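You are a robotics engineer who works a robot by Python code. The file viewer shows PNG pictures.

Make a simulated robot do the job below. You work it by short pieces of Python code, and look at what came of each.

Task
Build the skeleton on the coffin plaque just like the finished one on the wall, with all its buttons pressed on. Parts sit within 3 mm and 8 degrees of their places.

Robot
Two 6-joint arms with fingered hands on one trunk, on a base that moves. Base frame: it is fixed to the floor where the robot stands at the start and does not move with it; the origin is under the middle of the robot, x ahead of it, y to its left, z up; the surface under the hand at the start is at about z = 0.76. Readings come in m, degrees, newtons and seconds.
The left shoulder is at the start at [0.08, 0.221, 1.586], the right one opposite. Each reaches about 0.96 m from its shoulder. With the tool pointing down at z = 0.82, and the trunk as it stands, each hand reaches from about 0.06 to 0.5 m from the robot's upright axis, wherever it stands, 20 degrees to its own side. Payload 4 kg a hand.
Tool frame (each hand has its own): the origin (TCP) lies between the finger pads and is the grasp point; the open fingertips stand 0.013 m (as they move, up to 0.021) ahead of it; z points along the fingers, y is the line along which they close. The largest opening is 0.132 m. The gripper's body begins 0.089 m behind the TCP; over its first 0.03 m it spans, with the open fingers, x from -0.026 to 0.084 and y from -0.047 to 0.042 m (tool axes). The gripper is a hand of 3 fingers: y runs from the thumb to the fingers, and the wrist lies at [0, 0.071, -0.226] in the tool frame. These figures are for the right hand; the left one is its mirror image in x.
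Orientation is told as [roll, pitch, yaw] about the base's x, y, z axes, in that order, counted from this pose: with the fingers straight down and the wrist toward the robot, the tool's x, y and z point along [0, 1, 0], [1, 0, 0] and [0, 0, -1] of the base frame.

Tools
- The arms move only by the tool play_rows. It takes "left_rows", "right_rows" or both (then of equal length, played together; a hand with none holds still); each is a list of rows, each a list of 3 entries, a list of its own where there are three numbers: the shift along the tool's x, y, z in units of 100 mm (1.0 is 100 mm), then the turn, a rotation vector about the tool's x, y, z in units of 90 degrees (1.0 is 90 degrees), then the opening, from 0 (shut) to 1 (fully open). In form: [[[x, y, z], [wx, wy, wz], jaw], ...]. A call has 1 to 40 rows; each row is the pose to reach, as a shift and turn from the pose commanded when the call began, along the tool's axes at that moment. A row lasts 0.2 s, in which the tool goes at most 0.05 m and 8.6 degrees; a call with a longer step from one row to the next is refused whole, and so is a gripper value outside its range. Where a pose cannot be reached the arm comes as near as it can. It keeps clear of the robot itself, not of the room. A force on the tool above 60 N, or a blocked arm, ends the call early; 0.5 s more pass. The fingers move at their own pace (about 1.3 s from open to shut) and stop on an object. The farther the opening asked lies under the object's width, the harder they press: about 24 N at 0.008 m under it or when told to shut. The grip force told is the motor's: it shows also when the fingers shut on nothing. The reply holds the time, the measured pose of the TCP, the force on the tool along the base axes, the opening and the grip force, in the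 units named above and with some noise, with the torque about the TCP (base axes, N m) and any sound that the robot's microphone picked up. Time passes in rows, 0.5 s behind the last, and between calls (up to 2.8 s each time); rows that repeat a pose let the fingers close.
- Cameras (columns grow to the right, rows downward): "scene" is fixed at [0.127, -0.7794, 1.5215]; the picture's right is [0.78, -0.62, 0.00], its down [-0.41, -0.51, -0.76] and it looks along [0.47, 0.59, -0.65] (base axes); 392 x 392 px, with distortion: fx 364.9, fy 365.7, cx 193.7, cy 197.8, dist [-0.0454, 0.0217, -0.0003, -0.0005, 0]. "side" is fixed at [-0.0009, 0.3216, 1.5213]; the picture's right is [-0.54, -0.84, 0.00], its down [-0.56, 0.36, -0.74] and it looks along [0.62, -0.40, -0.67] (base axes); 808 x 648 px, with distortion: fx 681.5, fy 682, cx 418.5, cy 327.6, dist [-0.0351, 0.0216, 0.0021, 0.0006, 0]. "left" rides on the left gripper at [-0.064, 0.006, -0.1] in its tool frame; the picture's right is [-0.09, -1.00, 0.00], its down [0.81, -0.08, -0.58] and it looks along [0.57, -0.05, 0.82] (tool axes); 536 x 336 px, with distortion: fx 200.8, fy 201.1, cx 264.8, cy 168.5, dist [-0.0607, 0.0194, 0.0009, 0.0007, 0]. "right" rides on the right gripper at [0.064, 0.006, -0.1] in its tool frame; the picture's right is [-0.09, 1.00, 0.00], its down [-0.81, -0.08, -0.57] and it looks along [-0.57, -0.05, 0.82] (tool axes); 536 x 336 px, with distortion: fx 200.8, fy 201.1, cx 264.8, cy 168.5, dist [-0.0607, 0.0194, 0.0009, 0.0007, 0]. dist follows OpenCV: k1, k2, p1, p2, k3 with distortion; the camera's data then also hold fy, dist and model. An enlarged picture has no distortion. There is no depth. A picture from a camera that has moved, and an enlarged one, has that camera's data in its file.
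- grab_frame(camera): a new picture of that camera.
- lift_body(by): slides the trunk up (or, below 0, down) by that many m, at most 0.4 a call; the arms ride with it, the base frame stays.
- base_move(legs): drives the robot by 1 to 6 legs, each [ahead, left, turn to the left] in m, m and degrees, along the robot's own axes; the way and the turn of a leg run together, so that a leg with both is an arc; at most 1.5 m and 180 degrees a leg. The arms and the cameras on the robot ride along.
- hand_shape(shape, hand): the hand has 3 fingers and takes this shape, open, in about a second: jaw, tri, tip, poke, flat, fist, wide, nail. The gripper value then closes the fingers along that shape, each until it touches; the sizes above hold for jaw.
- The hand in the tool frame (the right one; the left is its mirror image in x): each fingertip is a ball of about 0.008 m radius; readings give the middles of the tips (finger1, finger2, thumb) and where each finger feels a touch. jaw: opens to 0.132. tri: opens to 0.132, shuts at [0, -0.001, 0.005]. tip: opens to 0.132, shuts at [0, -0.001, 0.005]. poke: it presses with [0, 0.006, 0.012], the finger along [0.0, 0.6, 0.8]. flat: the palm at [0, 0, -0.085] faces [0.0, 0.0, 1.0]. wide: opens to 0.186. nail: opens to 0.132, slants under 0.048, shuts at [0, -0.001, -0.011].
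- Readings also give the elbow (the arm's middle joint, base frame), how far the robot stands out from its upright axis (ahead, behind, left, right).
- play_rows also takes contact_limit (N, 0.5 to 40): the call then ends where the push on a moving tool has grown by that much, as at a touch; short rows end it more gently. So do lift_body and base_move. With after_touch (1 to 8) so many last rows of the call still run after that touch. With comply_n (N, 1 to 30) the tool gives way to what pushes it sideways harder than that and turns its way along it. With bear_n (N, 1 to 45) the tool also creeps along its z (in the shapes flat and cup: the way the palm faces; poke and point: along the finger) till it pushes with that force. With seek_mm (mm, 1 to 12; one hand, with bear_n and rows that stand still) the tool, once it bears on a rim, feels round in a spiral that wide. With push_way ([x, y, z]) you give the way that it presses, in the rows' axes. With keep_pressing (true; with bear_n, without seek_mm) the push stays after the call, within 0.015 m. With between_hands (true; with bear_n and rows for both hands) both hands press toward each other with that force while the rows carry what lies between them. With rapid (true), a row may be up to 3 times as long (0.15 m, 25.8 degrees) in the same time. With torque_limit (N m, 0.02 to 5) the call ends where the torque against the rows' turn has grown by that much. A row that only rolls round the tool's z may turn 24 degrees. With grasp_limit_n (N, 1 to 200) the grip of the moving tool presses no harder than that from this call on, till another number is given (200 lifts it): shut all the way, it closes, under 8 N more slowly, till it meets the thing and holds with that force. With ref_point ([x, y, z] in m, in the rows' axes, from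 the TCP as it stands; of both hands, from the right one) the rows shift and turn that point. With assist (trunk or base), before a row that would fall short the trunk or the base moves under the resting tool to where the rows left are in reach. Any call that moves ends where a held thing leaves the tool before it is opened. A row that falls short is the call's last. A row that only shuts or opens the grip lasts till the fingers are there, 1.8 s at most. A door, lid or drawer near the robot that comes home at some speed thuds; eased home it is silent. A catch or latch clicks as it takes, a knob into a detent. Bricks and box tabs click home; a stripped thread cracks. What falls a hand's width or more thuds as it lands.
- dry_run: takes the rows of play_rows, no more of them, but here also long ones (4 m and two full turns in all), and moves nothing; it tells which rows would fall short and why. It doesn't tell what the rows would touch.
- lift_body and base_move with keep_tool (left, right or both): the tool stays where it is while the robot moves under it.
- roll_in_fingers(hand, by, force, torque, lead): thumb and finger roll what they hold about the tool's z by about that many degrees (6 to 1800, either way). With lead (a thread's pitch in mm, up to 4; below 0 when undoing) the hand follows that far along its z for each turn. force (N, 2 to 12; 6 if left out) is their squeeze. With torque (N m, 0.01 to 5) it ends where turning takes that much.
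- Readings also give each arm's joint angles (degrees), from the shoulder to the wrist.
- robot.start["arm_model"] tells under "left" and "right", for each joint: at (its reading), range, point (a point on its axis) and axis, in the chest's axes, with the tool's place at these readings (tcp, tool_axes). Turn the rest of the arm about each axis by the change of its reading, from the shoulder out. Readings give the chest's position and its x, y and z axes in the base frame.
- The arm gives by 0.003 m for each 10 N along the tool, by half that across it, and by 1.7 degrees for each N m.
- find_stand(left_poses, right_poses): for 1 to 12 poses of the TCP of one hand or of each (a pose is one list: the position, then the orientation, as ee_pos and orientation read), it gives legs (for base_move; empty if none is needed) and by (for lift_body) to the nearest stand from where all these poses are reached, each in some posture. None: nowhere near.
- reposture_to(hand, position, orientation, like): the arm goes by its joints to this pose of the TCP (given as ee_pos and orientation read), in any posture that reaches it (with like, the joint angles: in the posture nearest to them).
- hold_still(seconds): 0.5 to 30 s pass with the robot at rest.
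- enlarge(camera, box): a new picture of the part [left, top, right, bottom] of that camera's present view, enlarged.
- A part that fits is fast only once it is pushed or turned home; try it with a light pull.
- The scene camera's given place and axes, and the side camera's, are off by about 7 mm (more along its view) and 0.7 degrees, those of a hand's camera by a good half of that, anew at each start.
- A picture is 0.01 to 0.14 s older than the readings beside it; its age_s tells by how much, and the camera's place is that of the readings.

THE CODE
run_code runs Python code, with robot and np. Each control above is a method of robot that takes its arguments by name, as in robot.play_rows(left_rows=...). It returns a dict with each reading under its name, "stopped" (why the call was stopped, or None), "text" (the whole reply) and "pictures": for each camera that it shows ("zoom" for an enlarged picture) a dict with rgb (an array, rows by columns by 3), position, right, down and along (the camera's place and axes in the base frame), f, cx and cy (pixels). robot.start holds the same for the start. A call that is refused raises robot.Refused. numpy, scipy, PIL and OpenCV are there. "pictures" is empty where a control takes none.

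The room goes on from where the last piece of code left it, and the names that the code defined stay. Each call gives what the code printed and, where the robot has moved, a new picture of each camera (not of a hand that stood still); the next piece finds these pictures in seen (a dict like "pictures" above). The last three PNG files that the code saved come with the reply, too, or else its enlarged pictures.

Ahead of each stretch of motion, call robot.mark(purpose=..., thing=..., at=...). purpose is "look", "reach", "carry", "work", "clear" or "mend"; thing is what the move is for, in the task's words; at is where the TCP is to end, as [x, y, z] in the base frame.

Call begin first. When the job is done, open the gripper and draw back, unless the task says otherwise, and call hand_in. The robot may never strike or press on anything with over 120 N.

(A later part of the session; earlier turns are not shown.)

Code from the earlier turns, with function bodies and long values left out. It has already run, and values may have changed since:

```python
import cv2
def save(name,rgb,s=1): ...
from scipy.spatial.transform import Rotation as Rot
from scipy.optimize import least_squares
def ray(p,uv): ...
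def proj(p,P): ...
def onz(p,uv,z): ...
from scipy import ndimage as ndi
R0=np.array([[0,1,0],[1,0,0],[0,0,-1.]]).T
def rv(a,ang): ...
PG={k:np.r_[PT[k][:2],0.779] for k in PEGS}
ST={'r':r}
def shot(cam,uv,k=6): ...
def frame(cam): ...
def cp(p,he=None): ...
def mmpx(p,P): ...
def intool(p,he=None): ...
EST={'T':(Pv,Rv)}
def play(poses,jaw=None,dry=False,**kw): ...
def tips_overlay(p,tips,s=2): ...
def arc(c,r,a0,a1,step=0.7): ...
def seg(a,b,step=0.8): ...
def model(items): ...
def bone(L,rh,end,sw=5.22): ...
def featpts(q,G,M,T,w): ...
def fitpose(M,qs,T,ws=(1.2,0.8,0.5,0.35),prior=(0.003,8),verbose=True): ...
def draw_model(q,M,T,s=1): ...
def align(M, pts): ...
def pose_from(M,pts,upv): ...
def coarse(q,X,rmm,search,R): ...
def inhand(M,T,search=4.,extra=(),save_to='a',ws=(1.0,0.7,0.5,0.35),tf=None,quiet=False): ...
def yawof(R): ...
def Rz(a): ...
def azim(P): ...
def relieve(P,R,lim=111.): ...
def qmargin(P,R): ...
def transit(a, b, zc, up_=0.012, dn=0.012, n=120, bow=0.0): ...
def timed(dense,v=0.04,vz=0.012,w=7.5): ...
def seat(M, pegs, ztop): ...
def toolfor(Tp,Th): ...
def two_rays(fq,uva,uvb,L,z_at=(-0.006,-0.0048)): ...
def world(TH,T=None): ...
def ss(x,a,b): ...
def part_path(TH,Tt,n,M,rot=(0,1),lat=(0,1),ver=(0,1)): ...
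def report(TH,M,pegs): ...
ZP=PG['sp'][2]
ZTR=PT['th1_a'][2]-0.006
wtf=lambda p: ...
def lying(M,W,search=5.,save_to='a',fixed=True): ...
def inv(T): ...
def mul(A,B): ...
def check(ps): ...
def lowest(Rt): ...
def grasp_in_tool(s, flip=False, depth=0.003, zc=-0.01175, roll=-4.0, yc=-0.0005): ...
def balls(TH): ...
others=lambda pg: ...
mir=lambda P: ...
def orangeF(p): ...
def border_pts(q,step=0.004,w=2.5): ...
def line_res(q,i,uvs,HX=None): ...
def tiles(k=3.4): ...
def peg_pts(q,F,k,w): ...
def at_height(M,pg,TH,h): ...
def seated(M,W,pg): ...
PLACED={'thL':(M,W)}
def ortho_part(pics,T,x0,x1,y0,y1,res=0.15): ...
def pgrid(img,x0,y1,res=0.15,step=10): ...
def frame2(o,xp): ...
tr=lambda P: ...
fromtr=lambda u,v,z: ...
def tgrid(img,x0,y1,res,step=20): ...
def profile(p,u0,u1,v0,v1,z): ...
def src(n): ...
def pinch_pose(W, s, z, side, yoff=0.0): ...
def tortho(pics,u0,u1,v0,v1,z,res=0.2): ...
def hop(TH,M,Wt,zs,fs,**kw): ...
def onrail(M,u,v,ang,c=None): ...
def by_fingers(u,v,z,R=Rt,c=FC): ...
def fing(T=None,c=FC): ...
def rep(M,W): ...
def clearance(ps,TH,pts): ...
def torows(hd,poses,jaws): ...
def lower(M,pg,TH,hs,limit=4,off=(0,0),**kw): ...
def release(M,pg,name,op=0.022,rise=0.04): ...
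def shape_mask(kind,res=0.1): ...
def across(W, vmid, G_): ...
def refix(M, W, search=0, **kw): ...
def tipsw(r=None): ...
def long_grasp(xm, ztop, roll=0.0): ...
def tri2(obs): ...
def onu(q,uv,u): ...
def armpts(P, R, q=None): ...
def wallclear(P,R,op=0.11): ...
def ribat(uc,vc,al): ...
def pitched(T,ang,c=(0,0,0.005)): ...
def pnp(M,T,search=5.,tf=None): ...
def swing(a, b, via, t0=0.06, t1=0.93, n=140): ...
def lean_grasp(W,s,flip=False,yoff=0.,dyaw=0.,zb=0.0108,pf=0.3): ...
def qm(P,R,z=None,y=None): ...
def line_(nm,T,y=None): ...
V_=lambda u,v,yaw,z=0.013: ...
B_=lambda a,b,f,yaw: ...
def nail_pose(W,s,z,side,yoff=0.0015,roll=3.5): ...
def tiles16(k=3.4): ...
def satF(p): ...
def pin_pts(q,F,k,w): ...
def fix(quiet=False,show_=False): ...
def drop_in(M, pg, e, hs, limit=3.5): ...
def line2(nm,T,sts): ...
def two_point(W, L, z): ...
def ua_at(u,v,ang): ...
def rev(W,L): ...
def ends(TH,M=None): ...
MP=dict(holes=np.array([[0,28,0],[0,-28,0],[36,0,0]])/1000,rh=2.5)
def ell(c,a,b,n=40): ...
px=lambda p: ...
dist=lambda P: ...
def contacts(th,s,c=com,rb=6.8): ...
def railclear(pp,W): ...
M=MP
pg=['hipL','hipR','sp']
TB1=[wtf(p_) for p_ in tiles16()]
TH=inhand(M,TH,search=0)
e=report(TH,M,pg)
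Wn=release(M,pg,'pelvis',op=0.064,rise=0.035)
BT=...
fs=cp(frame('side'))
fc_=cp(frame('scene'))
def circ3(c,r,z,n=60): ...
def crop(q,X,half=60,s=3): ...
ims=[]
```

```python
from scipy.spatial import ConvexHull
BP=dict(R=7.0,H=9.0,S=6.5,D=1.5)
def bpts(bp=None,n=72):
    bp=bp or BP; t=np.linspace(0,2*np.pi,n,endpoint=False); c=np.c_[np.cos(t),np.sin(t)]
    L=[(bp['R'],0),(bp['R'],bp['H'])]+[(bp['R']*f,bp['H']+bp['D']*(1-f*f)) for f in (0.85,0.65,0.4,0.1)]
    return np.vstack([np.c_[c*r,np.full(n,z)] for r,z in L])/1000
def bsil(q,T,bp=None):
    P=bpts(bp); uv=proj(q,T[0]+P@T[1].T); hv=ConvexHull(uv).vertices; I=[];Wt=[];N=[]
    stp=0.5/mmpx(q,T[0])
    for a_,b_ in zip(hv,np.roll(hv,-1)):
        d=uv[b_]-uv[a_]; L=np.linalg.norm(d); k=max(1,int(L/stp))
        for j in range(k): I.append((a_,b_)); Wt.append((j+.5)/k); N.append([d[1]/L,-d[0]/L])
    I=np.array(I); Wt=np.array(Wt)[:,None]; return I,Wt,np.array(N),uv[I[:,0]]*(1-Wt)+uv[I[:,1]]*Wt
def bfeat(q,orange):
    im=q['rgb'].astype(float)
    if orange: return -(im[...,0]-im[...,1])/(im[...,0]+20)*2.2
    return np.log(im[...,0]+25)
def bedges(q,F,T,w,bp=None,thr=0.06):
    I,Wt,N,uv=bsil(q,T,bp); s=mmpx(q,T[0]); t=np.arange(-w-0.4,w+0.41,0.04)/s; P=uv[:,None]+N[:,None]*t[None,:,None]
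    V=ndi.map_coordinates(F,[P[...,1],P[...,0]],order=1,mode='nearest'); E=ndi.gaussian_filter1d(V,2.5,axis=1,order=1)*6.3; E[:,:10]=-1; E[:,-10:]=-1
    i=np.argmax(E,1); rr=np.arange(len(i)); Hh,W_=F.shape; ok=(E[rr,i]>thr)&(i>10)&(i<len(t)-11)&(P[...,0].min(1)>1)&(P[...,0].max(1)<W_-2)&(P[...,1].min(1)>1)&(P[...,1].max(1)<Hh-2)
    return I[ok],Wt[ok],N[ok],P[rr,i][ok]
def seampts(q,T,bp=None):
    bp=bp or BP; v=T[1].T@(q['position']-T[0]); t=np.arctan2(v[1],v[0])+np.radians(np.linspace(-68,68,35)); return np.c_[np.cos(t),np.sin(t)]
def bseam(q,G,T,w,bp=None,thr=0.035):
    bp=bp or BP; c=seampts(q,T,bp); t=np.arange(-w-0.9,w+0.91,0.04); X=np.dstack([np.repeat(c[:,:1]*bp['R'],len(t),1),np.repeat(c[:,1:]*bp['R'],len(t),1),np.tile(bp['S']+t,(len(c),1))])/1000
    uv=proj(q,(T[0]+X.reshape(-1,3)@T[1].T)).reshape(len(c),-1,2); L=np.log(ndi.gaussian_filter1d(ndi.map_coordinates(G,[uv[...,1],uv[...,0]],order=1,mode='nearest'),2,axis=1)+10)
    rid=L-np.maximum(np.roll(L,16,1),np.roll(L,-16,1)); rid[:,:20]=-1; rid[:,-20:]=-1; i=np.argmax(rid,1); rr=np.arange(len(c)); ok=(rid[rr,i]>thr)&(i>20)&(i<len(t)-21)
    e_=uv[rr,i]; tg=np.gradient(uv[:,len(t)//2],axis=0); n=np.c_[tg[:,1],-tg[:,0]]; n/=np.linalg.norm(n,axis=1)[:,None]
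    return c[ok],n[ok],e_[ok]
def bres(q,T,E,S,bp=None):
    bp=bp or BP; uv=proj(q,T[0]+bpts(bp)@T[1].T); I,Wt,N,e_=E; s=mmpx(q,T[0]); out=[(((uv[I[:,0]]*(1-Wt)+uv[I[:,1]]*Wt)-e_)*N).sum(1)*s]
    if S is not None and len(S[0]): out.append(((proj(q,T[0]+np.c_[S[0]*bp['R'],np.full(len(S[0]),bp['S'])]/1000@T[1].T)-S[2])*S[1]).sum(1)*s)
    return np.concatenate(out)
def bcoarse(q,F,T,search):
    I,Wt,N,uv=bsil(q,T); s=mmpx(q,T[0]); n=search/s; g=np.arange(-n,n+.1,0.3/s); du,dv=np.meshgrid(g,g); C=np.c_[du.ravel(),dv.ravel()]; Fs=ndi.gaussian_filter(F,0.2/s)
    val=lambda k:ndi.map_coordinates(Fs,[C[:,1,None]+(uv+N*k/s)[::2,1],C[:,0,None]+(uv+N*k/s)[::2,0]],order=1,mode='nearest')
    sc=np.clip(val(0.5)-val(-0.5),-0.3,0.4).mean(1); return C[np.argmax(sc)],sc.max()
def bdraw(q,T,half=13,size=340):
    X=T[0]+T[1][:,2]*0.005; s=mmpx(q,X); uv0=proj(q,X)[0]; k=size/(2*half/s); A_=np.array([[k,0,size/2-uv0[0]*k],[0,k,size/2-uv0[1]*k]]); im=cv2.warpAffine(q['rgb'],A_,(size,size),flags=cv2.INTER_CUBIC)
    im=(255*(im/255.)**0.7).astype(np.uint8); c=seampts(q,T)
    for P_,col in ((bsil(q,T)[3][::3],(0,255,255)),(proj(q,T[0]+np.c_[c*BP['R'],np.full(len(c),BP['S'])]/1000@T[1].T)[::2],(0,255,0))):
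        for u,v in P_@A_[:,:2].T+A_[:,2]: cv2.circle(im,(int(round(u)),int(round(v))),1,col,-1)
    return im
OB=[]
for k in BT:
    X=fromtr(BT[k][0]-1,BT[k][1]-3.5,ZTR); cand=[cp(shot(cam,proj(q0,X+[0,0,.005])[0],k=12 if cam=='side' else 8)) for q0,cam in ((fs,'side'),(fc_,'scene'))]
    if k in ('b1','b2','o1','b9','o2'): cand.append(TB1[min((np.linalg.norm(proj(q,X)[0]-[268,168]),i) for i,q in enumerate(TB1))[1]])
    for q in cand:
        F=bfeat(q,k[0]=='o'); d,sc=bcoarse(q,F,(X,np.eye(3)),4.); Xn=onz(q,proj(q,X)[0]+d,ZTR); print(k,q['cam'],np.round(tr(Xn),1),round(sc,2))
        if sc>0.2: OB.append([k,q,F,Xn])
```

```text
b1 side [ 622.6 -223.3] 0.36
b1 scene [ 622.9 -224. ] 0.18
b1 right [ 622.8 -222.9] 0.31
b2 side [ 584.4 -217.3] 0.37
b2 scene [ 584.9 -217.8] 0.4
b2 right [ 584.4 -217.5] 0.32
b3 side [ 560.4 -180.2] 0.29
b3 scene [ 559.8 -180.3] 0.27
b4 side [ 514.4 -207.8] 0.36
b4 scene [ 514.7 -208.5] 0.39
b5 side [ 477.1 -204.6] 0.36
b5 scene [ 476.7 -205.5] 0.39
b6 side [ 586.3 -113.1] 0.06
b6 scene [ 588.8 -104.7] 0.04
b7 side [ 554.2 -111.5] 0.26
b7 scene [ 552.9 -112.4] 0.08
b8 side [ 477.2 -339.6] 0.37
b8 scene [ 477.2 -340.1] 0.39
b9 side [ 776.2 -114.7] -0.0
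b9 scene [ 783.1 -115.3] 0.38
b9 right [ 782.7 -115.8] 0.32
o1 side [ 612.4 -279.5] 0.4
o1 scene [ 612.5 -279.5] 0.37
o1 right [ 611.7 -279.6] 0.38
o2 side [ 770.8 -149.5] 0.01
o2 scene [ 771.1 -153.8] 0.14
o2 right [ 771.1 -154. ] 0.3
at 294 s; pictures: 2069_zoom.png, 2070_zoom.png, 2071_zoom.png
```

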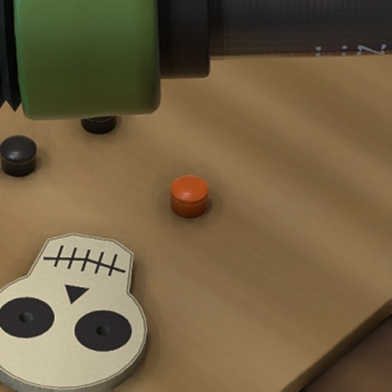

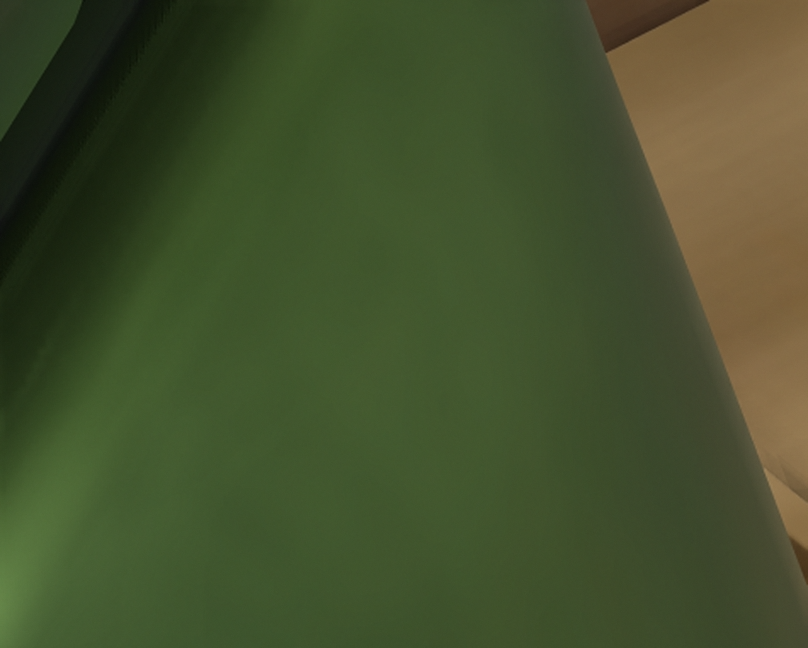

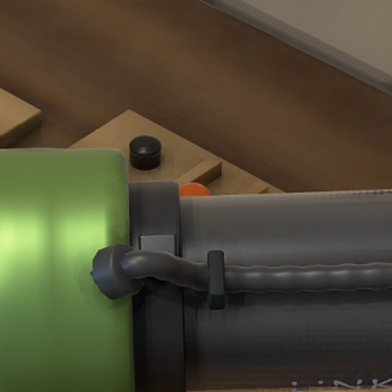

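```python
U=[o for o in OB if o[0] in ('b1','b2','b4','b5','b8','o1','b9')]
x=np.r_[[BP[k] for k in 'RHSD'],np.zeros(2*len(U))]
mkT=lambda x,i:(U[i][3]+np.r_[x[4+2*i:6+2*i],0]/1000,np.eye(3)); mkb=lambda x:dict(zip('RHSD',x[:4]))
for w in (1.0,0.7,0.5,0.35):
    E=[bedges(o[1],o[2],mkT(x,i),w,mkb(x)) for i,o in enumerate(U)]; S=[bseam(o[1],o[1]['rgb'][...,1].astype(float),mkT(x,i),w,mkb(x)) for i,o in enumerate(U)]
    so=least_squares(lambda x:np.concatenate([bres(o[1],mkT(x,i),E[i],S[i],mkb(x)) for i,o in enumerate(U)]),x,loss='cauchy',f_scale=0.1); x=so.x; print(np.round(x[:4],2),np.median(np.abs(so.fun)))
BP.update(mkb(x))
ims=[bdraw(o[1],mkT(x,i),size=260) for i,o in enumerate(U)][:16]; ims+=[ims[0]*0]*(16-len(ims))
save('a',np.vstack([np.hstack(ims[i:i+4]) for i in range(0,16,4)]))
BX={}
for k in BT:
    L=[mkT(x,i)[0] for i,o in enumerate(U) if o[0]==k] or [o[3] for o in OB if o[0]==k] or [fromtr(BT[k][0]-2.3,BT[k][1]-3.5,ZTR)]; BX[k]=np.mean(L,0); print(k,np.round(tr(BX[k]),1))
```

```text
[  6.77   8.76   6.56 115.09] 0.07711848474426956
[  6.76   6.86   6.61 119.12] 0.06448549432716474
[  6.73  10.77   6.6  111.13] 0.061899214193191665
[  6.76   2.69   6.57 124.78] 0.05383202031005496
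b1 [ 622.9 -223.8]
b2 [ 585.  -217.8]
b3 [ 560.1 -180.2]
b4 [ 514.9 -208.6]
b5 [ 477.1 -205.1]
b6 [ 586.7 -111.5]
b7 [ 554.2 -111.5]
b8 [ 477.4 -340.2]
b9 [ 783.5 -115.4]
o1 [ 612.2 -279.4]
o2 [ 771.1 -154. ]
at 294 s; pictures: a.png
```

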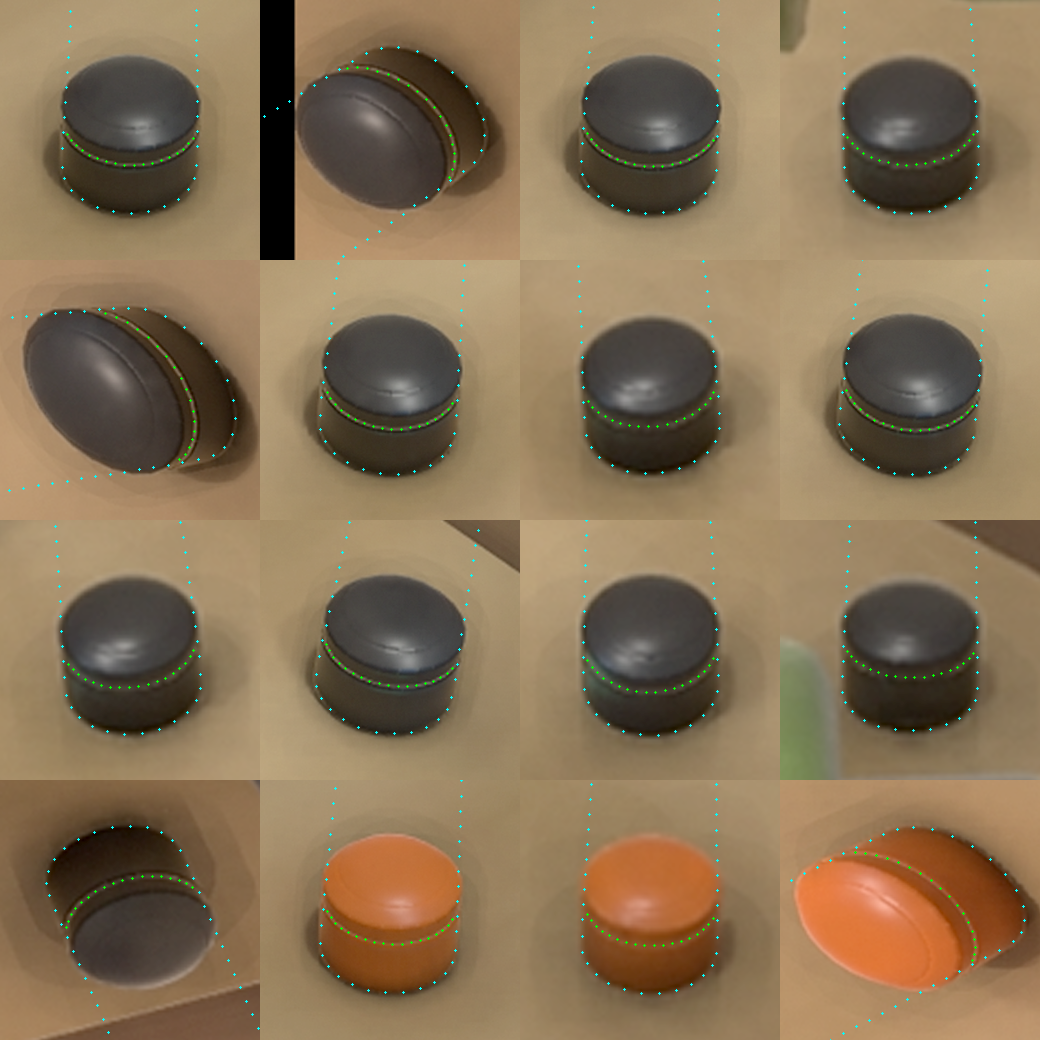

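```python
def bpts(bp=None,n=72):
    bp=bp or BP; t=np.linspace(0,2*np.pi,n,endpoint=False); c=np.c_[np.cos(t),np.sin(t)]
    L=[(bp['R'],0),(bp['C'],bp['H']-0.3),(bp['C']-0.05,bp['H'])]+[(bp['C']*f,bp['H']+1.3*np.sqrt(1-f*f)) for f in (0.95,0.85,0.65,0.3)]
    return np.vstack([np.c_[c*r,np.full(n,z)] for r,z in L])/1000
BP=dict(R=6.76,H=8.6,S=6.57,C=6.95); x[:4]=[BP[k] for k in 'RHSC']; mkb=lambda x:dict(zip('RHSC',x[:4]))
for w in (1.0,0.7,0.5,0.35):
    E=[bedges(o[1],o[2],mkT(x,i),w,mkb(x)) for i,o in enumerate(U)]; S=[bseam(o[1],o[1]['rgb'][...,1].astype(float),mkT(x,i),w,mkb(x)) for i,o in enumerate(U)]
    so=least_squares(lambda x:np.concatenate([bres(o[1],mkT(x,i),E[i],S[i],mkb(x)) for i,o in enumerate(U)]),x,loss='cauchy',f_scale=0.1); x=so.x; print(np.round(x[:4],2),np.median(np.abs(so.fun)))
BP.update(mkb(x))
ims=[bdraw(o[1],mkT(x,i),size=340) for i,o in enumerate(U)]; ims=[ims[i] for i in (0,1,4,9,12,15)]
save('a',np.vstack([np.hstack(ims[i:i+3]) for i in (0,3)]))
for k in BT:
    L=[mkT(x,i)[0] for i,o in enumerate(U) if o[0]==k]
    if L: BX[k]=np.mean(L,0)
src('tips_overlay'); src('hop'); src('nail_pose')
w=robot.enlarge(camera='scene',box=[232,55,282,105])['pictures']['zoom']; save('b',w['rgb'],2)
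```

```text
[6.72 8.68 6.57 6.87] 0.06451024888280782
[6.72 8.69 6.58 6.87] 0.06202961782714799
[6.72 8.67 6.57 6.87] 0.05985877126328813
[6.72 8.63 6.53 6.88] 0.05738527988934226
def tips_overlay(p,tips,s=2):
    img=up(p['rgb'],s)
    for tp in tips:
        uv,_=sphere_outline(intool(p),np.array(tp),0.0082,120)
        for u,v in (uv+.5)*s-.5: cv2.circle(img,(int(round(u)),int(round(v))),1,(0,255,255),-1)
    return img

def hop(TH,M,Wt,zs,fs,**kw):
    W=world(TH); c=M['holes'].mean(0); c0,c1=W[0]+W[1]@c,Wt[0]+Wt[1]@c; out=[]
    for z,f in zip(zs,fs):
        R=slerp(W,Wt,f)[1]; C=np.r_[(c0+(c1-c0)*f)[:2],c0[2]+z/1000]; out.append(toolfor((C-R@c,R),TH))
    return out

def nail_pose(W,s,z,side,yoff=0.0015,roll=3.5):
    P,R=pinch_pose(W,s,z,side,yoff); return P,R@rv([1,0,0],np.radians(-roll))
at 294 s; pictures: a.png, b.png
```

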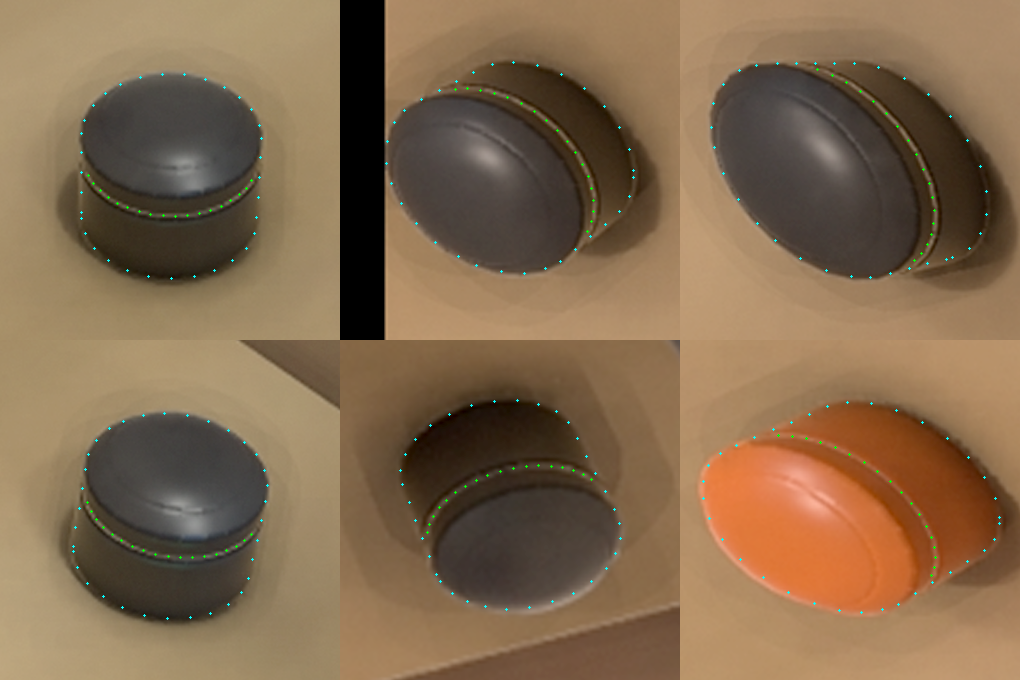

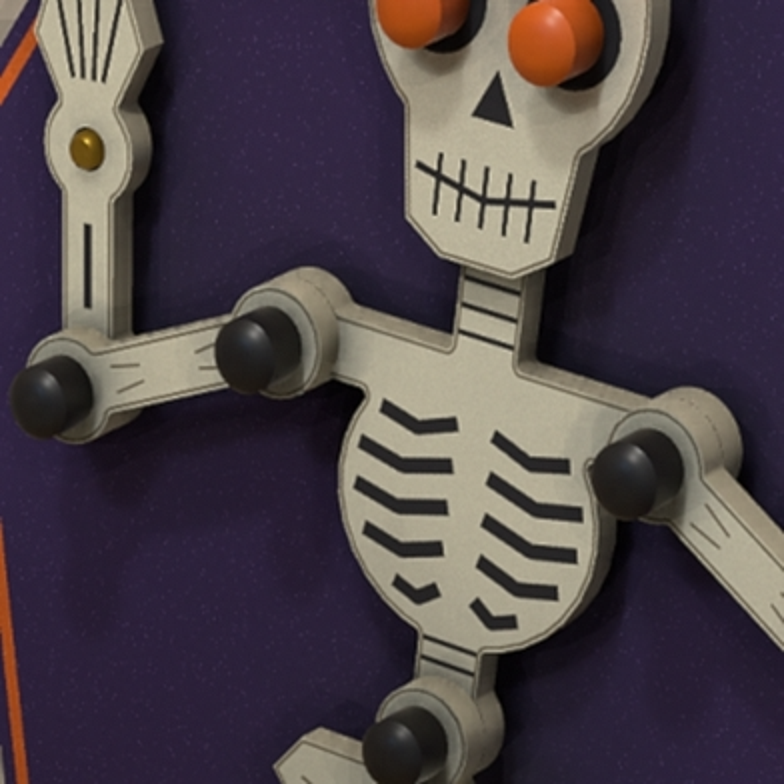

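```python
def bfit(T,orange,search=3.,tf=None,tilt=0.2,zs=0.3,name='a',quiet=False,ws=(0.9,0.6,0.4,0.3)):
    # button pose from the hand camera; tilt (deg) and zs (mm, along its axis) are the priors' widths
    tf=tf or intool; fq=tf(frame('right')); q=tf(shot('right',proj(fq,T[0]+T[1][:,2]*0.005)[0],k=8)); F=bfeat(q,orange); G=q['rgb'][...,1].astype(float); n=T[1][:,2]; sc=0
    if search:
        d,sc=bcoarse(q,F,T,search); o,dr=ray(q,proj(q,T[0])[0]+d); T=(o+dr*((T[0]-o)@n)/(dr@n),T[1])
    c0=np.array([0,0,0.006]); mk=lambda x:(lambda R:(T[0]+T[1]@c0+T[1]@x[:3]/1000-R@c0,R))(T[1]@Rot.from_rotvec(np.radians([x[3],x[4],0])).as_matrix()); x=np.zeros(5)
    for w in ws:
        E=bedges(q,F,mk(x),w); S=bseam(q,G,mk(x),w)
        def res(x):
            r_=bres(q,mk(x),E,S)/0.08; return np.r_[np.sign(r_)*np.sqrt(np.log1p(r_**2))*0.5,x[:2]/3,x[2]/zs,x[3:]/tilt]
        so=least_squares(res,x); x=so.x
    T=mk(x); r_=np.abs(bres(q,T,E,S)); sdv=np.sqrt(np.diag(np.linalg.inv(so.jac.T@so.jac)))
    if not quiet: print('button: score',round(sc,2),'edge',len(E[0]),'seam',len(S[0]),'inl',round((r_<0.15).mean(),2),'base',np.round(T[0]*1000,2),'axis',np.round(np.degrees(T[1][:2,2]),1),'sd',np.round(sdv,2))
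    if name: save(name,bdraw(q,T,half=17,size=600))
    return T
RB=rv([1,0,0],np.radians(2.65))@np.diag([1.,-1,-1]); THB=(np.array([0,-0.0039,0.0125]),RB)
def btool(X,yaw,TH=None):
    # tool pose with the button's base at X, its axis upright
    TH=TH or THB; R=Rz(yaw)@R0; u=R@TH[1][:,2]; ax=np.cross(u,[0,0,1]); R=Rot.from_rotvec(ax/max(np.linalg.norm(ax),1e-9)*np.arcsin(min(1,np.linalg.norm(ax)))).as_matrix()@R
    return X-R@TH[0],R
for a_,b_ in (('knL','anL'),('knR','anR'),('elL','shL'),('elR','shR'),('shL','elL'),('shR','elR')):
    d=PG[b_]-PG[a_]; print(a_,np.round(tr(PG[a_])),round(np.degrees(np.arctan2(d[1],d[0]))))
for y_ in range(-200,-100,10): print(y_,round(qmargin(*btool(BX['b8'],y_))),round(qmargin(*btool(PG['knL']+[0,0,.02],y_))))
print(PG['knL'], ZP)
```

```text
knL [ 568. -485.] -142
knR [ 559. -607.] 180
elL [ 707. -466.] -57
elR [ 703. -642.] 68
shL [ 729. -513.] 123
shR [ 729. -597.] -112
-200 0 11
-190 16 24
-180 30 36
-170 40 45
-160 41 39
-150 40 34
-140 33 28
-130 27 23
-120 21 17
-110 15 12
[ 0.6274 -0.4052  0.7779] 0.7779526551823427
at 294 s; pictures: none, as the robot has not moved
```

```python
bk,pk,yw='b8','knL',-142.
G=btool(BX[bk],yw); hov=(G[0]+[0,0,0.02],G[1])
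ps=timed(transit(EST['T'],hov,0.8385),v=0.045); check(ps)
robot.mark(purpose='reach',thing='black button',at=G[0].tolist())
play(ps,jaw=0.02,grasp_limit_n=200); print(ST['r']['right_fingertips'])
Tb=bfit(mul(inv(EST['T']),(BX[bk],np.eye(3))),False,search=6.,zs=3.); Wb=world(Tb); print((Wb[0]-BX[bk])*1000)
```

```text
rows 11 margin 27.3 end 31.8 max tilt 2.7 | every row is in reach
t 297.0 stop None pos [0.5171, -0.2757, 0.8021] ori [-0.1, -2.6, -142.0] F [0.5, 0.2, -0.8] open 0.0196 grip 0.0 chest 1.4198
   > right joints allow a turn about the tool's z of: [50.0, -50.0]
[[0.0121, 0.0179, 0.0042], [-0.0119, 0.0178, 0.005], [-0.0003, -0.019, 0.0037]]
button: score 0.23 edge 59 seam 7 inl 0.68 base [ 3.64 -4.89 28.28] axis [-0.   2.7] sd [0.13 0.2  0.51 0.2  0.2 ]
[ 2.4432 -2.7132  4.1896]
at 297 s; pictures: scene, right, side, a.png
```

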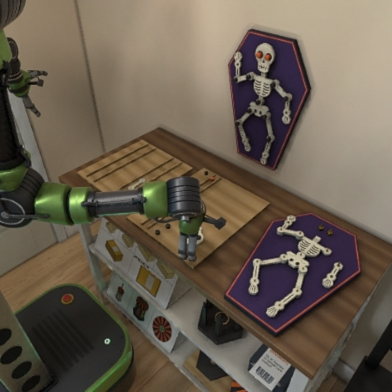

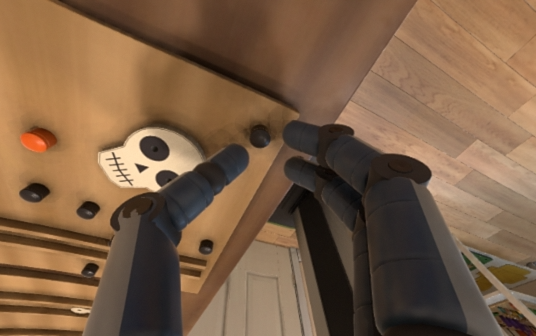

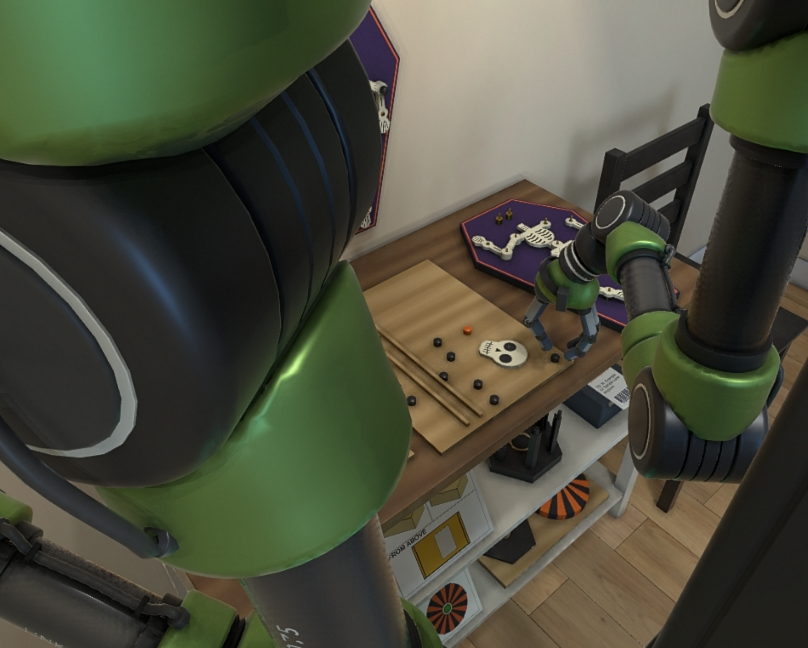

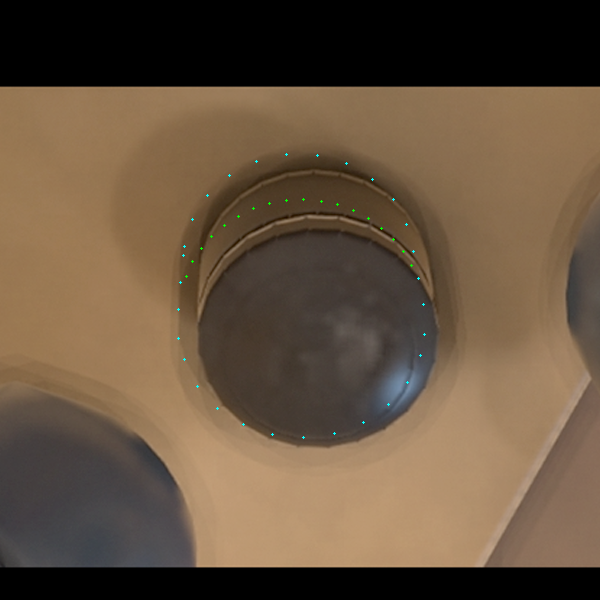

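```python
def bpts(bp=None,n=72):
    bp=bp or BP; t=np.linspace(0,2*np.pi,n,endpoint=False); c=np.c_[np.cos(t),np.sin(t)]
    L=[(bp['C'],bp['H'])]+[(bp['C']*f,bp['H']+1.3*np.sqrt(1-f*f)) for f in (0.97,0.93,0.85,0.65,0.3)]
    return np.vstack([np.c_[c*r,np.full(n,z)] for r,z in L])/1000
def bfeat(q,orange):
    im=ndi.gaussian_filter(q['rgb'].astype(float),(0.7,0.7,0))
    if orange: return -(im[...,0]-im[...,1])/120
    return 0.5*np.log(im[...,0]+25)+2*(im[...,0]-im[...,2])/(im[...,0]+im[...,2]+20)
U=[o for o in OB if o[0] in ('b1','b2','b4','b5','b8','o1','b9')]
for o in U: o[2]=bfeat(o[1],o[0][0]=='o')
x[:4]=[6.8,8.6,6.55,6.87]
for w in (0.7,0.5,0.35):
    E=[bedges(o[1],o[2],mkT(x,i),w,mkb(x)) for i,o in enumerate(U)]; S=[bseam(o[1],o[1]['rgb'][...,1].astype(float),mkT(x,i),w,mkb(x)) for i,o in enumerate(U)]; x0=x.copy()
    so=least_squares(lambda x:np.r_[np.concatenate([bres(o[1],mkT(x,i),E[i],S[i],mkb(x)) for i,o in enumerate(U)]),(x[2]-6.55)*5,(x[0]-x[3]+0.05)*2],x,loss='cauchy',f_scale=0.1); x=so.x; print(np.round(x[:4],2),np.median(np.abs(so.fun)))
BP.update(mkb(x))
ims=[bdraw(o[1],mkT(x,i),size=340) for i,o in enumerate(U)]; ims=[ims[i] for i in (0,1,4,9,12,15)]
save('b',np.vstack([np.hstack(ims[i:i+3]) for i in (0,3)]))
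Tb=bfit(mul(inv(EST['T']),(BX[bk],np.eye(3))),False,search=6.,zs=3.); Wb=world(Tb); print((Wb[0]-BX[bk])*1000)
```

```text
[6.83 8.38 6.55 6.89] 0.061142514814006475
[6.84 8.38 6.55 6.9 ] 0.05675639095925888
[6.84 8.41 6.55 6.9 ] 0.05093882993074739
button: score 0.4 edge 72 seam 35 inl 1.0 base [ 0.37 -4.38 33.06] axis [-0.   2.6] sd [0.1  0.13 0.34 0.2  0.2 ]
[-0.1452 -0.5866 -0.557 ]
at 297 s; pictures: b.png, a.png
```

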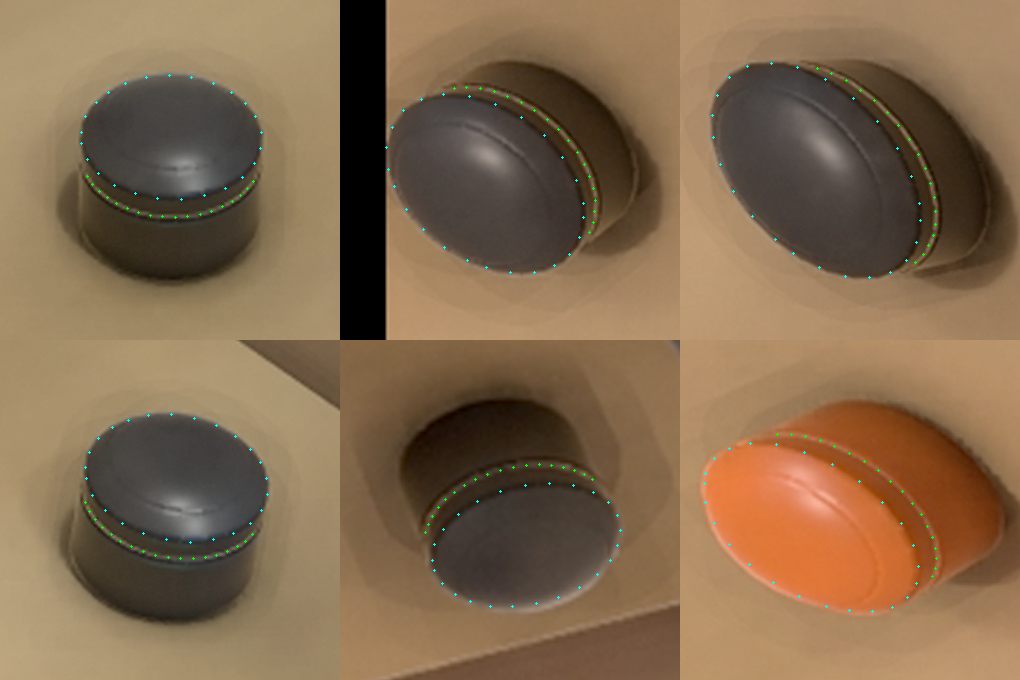

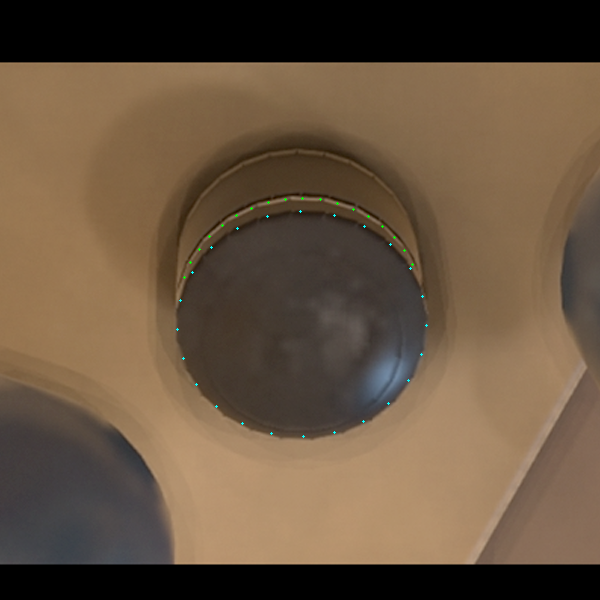

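```python
def bseam(q,G,T,w,bp=None,thr=0.035):
    bp=bp or BP; out=[]
    for z0,r0 in ((bp['S'],bp['R']),(bp['Z0'],bp['R'])):
        c=seampts(q,T,bp)[(0 if z0>1 else 5):(35 if z0>1 else 30)]; t=np.arange(-w*1.5-1.1,w*1.5+1.11,0.05); X=np.dstack([np.repeat(c[:,:1]*r0,len(t),1),np.repeat(c[:,1:]*r0,len(t),1),np.tile(z0+t,(len(c),1))])/1000
        uv=proj(q,(T[0]+X.reshape(-1,3)@T[1].T)).reshape(len(c),-1,2); L=np.log(ndi.gaussian_filter1d(ndi.map_coordinates(G,[uv[...,1],uv[...,0]],order=1,mode='nearest'),2,axis=1)+10)
        rid=L-np.maximum(np.roll(L,12,1),np.roll(L,-12,1)); rid[:,:18]=-1; rid[:,-18:]=-1; i=np.argmax(rid,1); rr=np.arange(len(c)); ok=(rid[rr,i]>thr)&(i>18)&(i<len(t)-19)
        e_=uv[rr,i]; tg=np.gradient(uv[:,len(t)//2],axis=0); n=np.c_[tg[:,1],-tg[:,0]]; n/=np.linalg.norm(n,axis=1)[:,None]
        out.append((np.c_[c*r0,np.full(len(c),z0)][ok]/1000,n[ok],e_[ok]))
    return tuple(np.vstack([o[j] for o in out]) for j in range(3))
def bres(q,T,E,S,bp=None):
    bp=bp or BP; uv=proj(q,T[0]+bpts(bp)@T[1].T); I,Wt,N,e_=E; s=mmpx(q,T[0]); out=[(((uv[I[:,0]]*(1-Wt)+uv[I[:,1]]*Wt)-e_)*N).sum(1)*s]
    if S is not None and len(S[0]): out.append(((proj(q,T[0]+S[0]@T[1].T)-S[2])*S[1]).sum(1)*s)
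    return np.concatenate(out)
def bdraw(q,T,half=13,size=340):
    X=T[0]+T[1][:,2]*0.005; s=mmpx(q,X); uv0=proj(q,X)[0]; k=size/(2*half/s); A_=np.array([[k,0,size/2-uv0[0]*k],[0,k,size/2-uv0[1]*k]]); im=cv2.warpAffine(q['rgb'],A_,(size,size),flags=cv2.INTER_CUBIC)
    im=(255*(im/255.)**0.7).astype(np.uint8); c=seampts(q,T)
    for P_,col in [(bsil(q,T)[3][::3],(0,255,255))]+[(proj(q,T[0]+np.c_[c*BP['R'],np.full(len(c),z)]/1000@T[1].T)[::3],(0,255,0)) for z in (BP['S'],BP['Z0'])]:
        for u,v in P_@A_[:,:2].T+A_[:,2]: cv2.circle(im,(int(round(u)),int(round(v))),1,col,-1)
    return im
for z0 in (0.,0.2,0.4):
    BP['Z0']=z0; _=bfit(Tb,False,search=0,tilt=10,zs=3,name=None)
BP['Z0']=0.2
TS1=[wtf(p_) for p_ in tiles16()]
EST['T']=(EST['T'][0]+BX[bk]-Wb[0],EST['T'][1]); a=EST['T']; G=btool(BX[bk],yw)
ps=[(G[0]+[0,0,z],a[1]) for z in (0.015,0.010,0.005,0.002,0.0,-0.0015)]
play(ps,jaw=[0.018,0.016,0.016,0.016,0.016,0.016],contact_limit=2.5); print(ST['r']['right_fingertips'])
Tb=bfit(mul(inv(EST['T']),(BX[bk],np.eye(3))),False,search=3.,zs=3.)
```

```text
button: score 0 edge 72 seam 60 inl 1.0 base [ 0.39 -4.34 33.08] axis [-0.2  2.4] sd [0.09 0.11 0.31 0.44 0.52]
button: score 0 edge 72 seam 60 inl 1.0 base [ 0.62 -4.32 32.74] axis [-0.8  2.3] sd [0.09 0.11 0.31 0.44 0.54]
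button: score 0 edge 72 seam 60 inl 0.99 base [ 0.85 -4.28 32.45] axis [-1.3  2.2] sd [0.09 0.11 0.31 0.46 0.56]
t 298.6 stop stopped in row 6 (right hand): the force on the tool changed by as much as was asked; the commanded pose now lies on the row's line, as far along as the tool got pos [0.5182, -0.2755, 0.7851] ori [-0.2, -2.6, -142.0] F [0.0, 0.6, -0.3] open 0.0158 grip 0.0 chest 1.4197
   > right joints allow a turn about the tool's z of: [50.0, -50.0]
   > stopped in row 6 (right hand): the force on the tool changed by as much as was asked; the commanded pose now lies on the row's line, as far along as the tool got
[[0.0121, 0.0168, 0.005], [-0.0118, 0.0153, 0.0064], [-0.0008, -0.0172, 0.0034]]
button: score 0.4 edge 73 seam 60 inl 0.98 base [ 0.05 -2.06 14.98] axis [-0.3  2.6] sd [0.1  0.13 0.3  0.18 0.19]
at 299 s; pictures: scene, right, side, a.png
```

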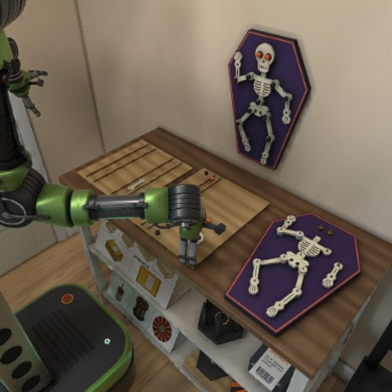

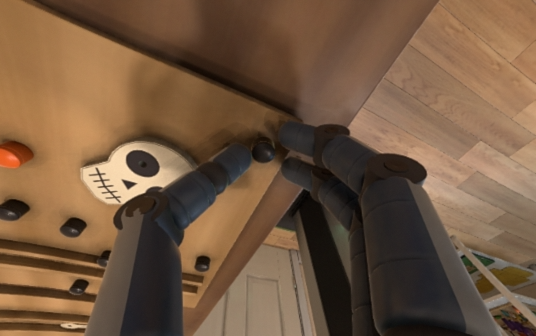

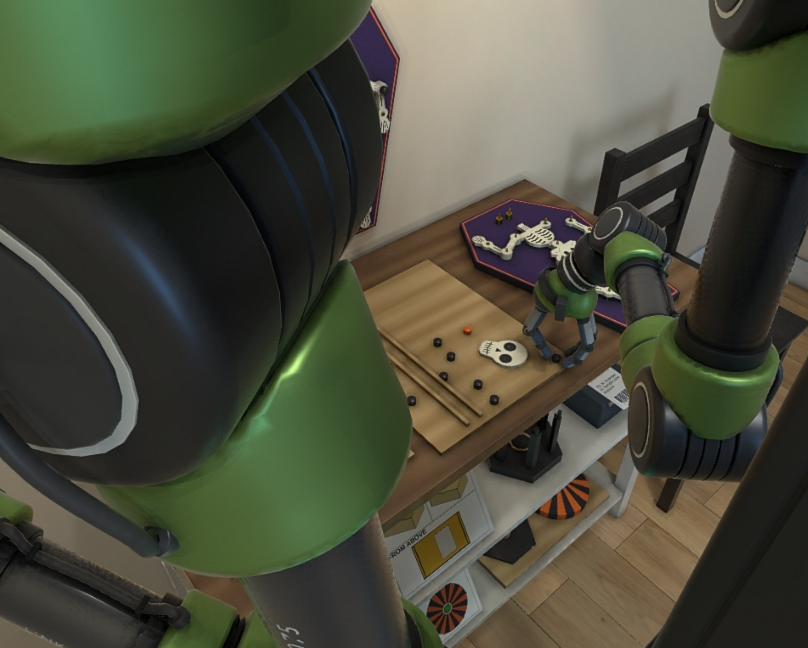

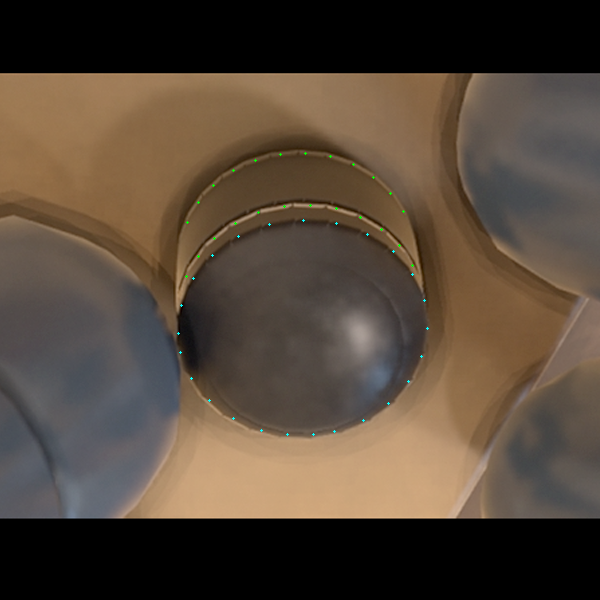

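```python
BP['Z0']=0.; Tb=bfit(Tb,False,search=0,zs=3.,name=None)
a=EST['T']; d=a[1]@np.array([Tb[0][0],Tb[0][1]-THB[0][1],0]); d[2]=0; print(d*1000)
play([(a[0]+d,a[1])]*6,jaw=[0.016]*4+[0,0],bear_n=3,grasp_limit_n=4); print(ST['r']['right_fingertips'])
Tb=bfit(THB,False,search=3.,zs=3.,tilt=8)
```

```text
button: score 0 edge 73 seam 59 inl 0.98 base [-0.11 -2.07 15.24] axis [-0.3  2.6] sd [0.09 0.12 0.28 0.18 0.18]
[-1.5078 -1.0323  0.    ]
t 300.7 stop None pos [0.5162, -0.2762, 0.7841] ori [-0.1, -2.6, -142.0] F [-0.4, -0.5, 3.0] open 0.0047 grip 3.7 chest 1.4198
   > left_mean force: [0.16, 0.0, -0.17]
   > right_mean force: [0.86, 0.58, 2.95]
   > right_touch: [[0.0066, 0.0069, 0.0062], [-0.0052, 0.0046, 0.0056], [0.0023, -0.0071, 0.0087]]
   > right joints allow a turn about the tool's z of: [50.0, -50.0]
[[0.0125, 0.0108, 0.0048], [-0.0118, 0.0072, 0.0051], [0.0, -0.0113, 0.004]]
button: score 0.11 edge 14 seam 7 inl 0.71 base [-0.73 -6.57 13.13] axis [-0.1 -3.6] sd [0.46 0.13 0.79 1.56 1.11]
at 301 s; pictures: scene, right, side, a.png
```

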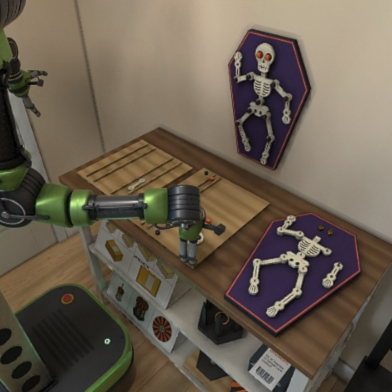

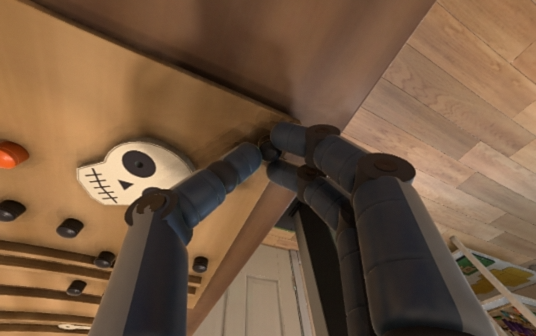

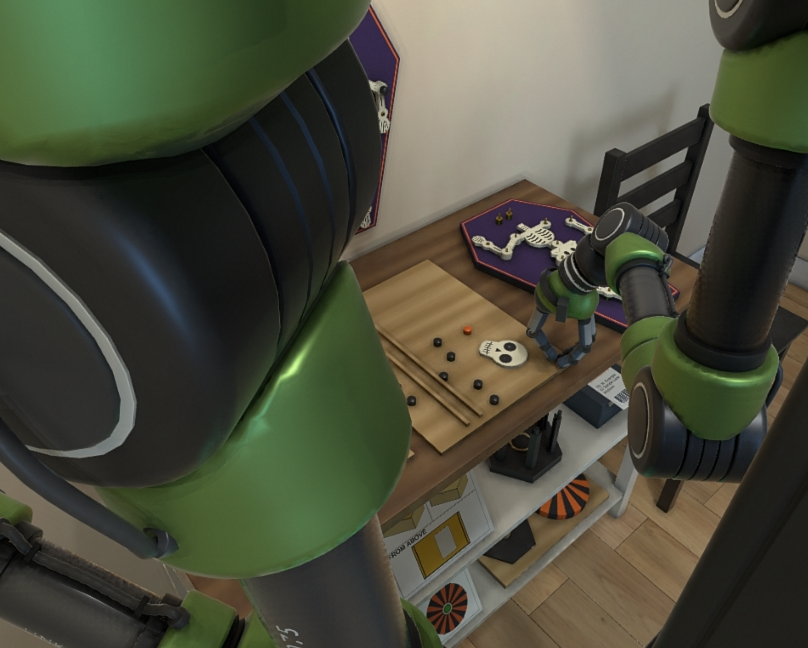

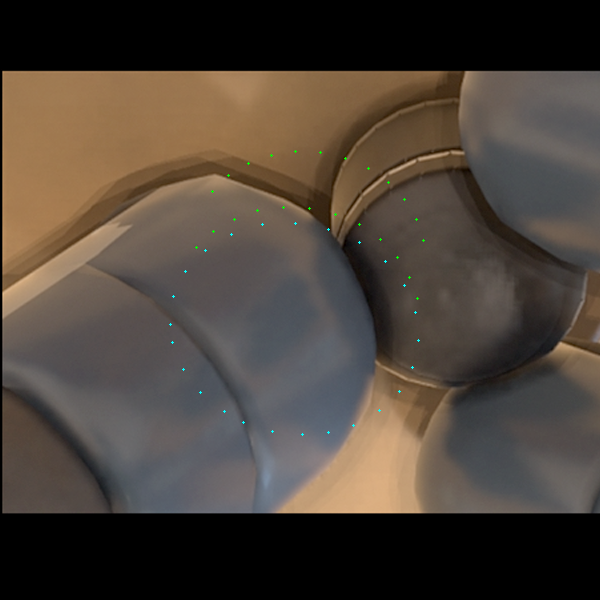

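```python
THB=(np.array([0,0.002,0.0135]),RB)
def hidden(q,uv,tf,rr=0.0092):
    # picture points covered by a fingertip ball or the link behind it
    tips=np.array(ST['r']['right_fingertips']); S_=[]
    for t_,sg in zip(tips,(1,1,-1)): S_+=[t_+np.array([0,sg*0.62,-0.78])*l for l in (0,0.005,0.01,0.016,0.024)]
    S_=np.array(S_)
    if tf is wtf: S_=EST['T'][0]+S_@EST['T'][1].T
    D=np.array([ray(q,u)[1] for u in uv]).reshape(-1,3); D/=np.linalg.norm(D,axis=1)[:,None]; V=S_-q['position']
    return (np.sqrt(np.maximum((V**2).sum(1)[None]-(D@V.T)**2,0))<rr).any(1)
def bfit(T,orange,search=3.,tf=None,tilt=0.2,zs=0.3,name='a',quiet=False,ws=(0.9,0.6,0.4,0.3),xs=3.):
    # button pose from the hand camera; tilt (deg) and zs (mm, along its axis) are the priors' widths
    tf=tf or intool; fq=tf(frame('right')); q=tf(shot('right',proj(fq,T[0]+T[1][:,2]*0.005)[0],k=8)); F=bfeat(q,orange); G=q['rgb'][...,1].astype(float); n=T[1][:,2]; sc=0
    if search:
        d,sc=bcoarse(q,F,T,search); o,dr=ray(q,proj(q,T[0])[0]+d); T=(o+dr*((T[0]-o)@n)/(dr@n),T[1])
    c0=np.array([0,0,0.006]); mk=lambda x:(lambda R:(T[0]+T[1]@c0+T[1]@x[:3]/1000-R@c0,R))(T[1]@Rot.from_rotvec(np.radians([x[3],x[4],0])).as_matrix()); x=np.zeros(5)
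    for w in ws:
        E=bedges(q,F,mk(x),w); S=bseam(q,G,mk(x),w); m=~hidden(q,E[3],tf,0.0084); E=tuple(v[m] for v in E); m=~hidden(q,S[2],tf,0.0084); S=tuple(v[m] for v in S)
        def res(x):
            r_=bres(q,mk(x),E,S)/0.08; return np.r_[np.sign(r_)*np.sqrt(np.log1p(r_**2))*0.5,x[:2]/xs,x[2]/zs,x[3:]/tilt]
        so=least_squares(res,x); x=so.x
    T=mk(x); r_=np.abs(bres(q,T,E,S)); sdv=np.sqrt(np.diag(np.linalg.inv(so.jac.T@so.jac)))
    if not quiet: print('button: score',round(sc,2),'edge',len(E[0]),'seam',len(S[0]),'inl',round((r_<0.15).mean(),2),'base',np.round(T[0]*1000,2),'axis',np.round(np.degrees(T[1][:2,2]),1),'sd',np.round(sdv,2))
    if name: save(name,bdraw(q,T,half=17,size=600))
    return T
Tb=bfit(THB,False,search=3.,zs=3.,tilt=8); Tb=bfit(Tb,False,search=0,zs=3.,tilt=8); balls(Tb)
```

```text
button: score 0.24 edge 27 seam 32 inl 0.97 base [ 0.99  2.1  14.63] axis [-0.7  1.6] sd [0.29 0.06 0.54 1.23 0.67]
button: score 0 edge 27 seam 30 inl 1.0 base [ 1.19  2.25 14.37] axis [-1.   0.9] sd [0.28 0.06 0.5  1.25 0.69]
balls in part [[11.5, -8.4, 9.5], [-12.8, -4.8, 9.6], [-1.0, 13.7, 10.2]]
at 301 s; pictures: a.png
```

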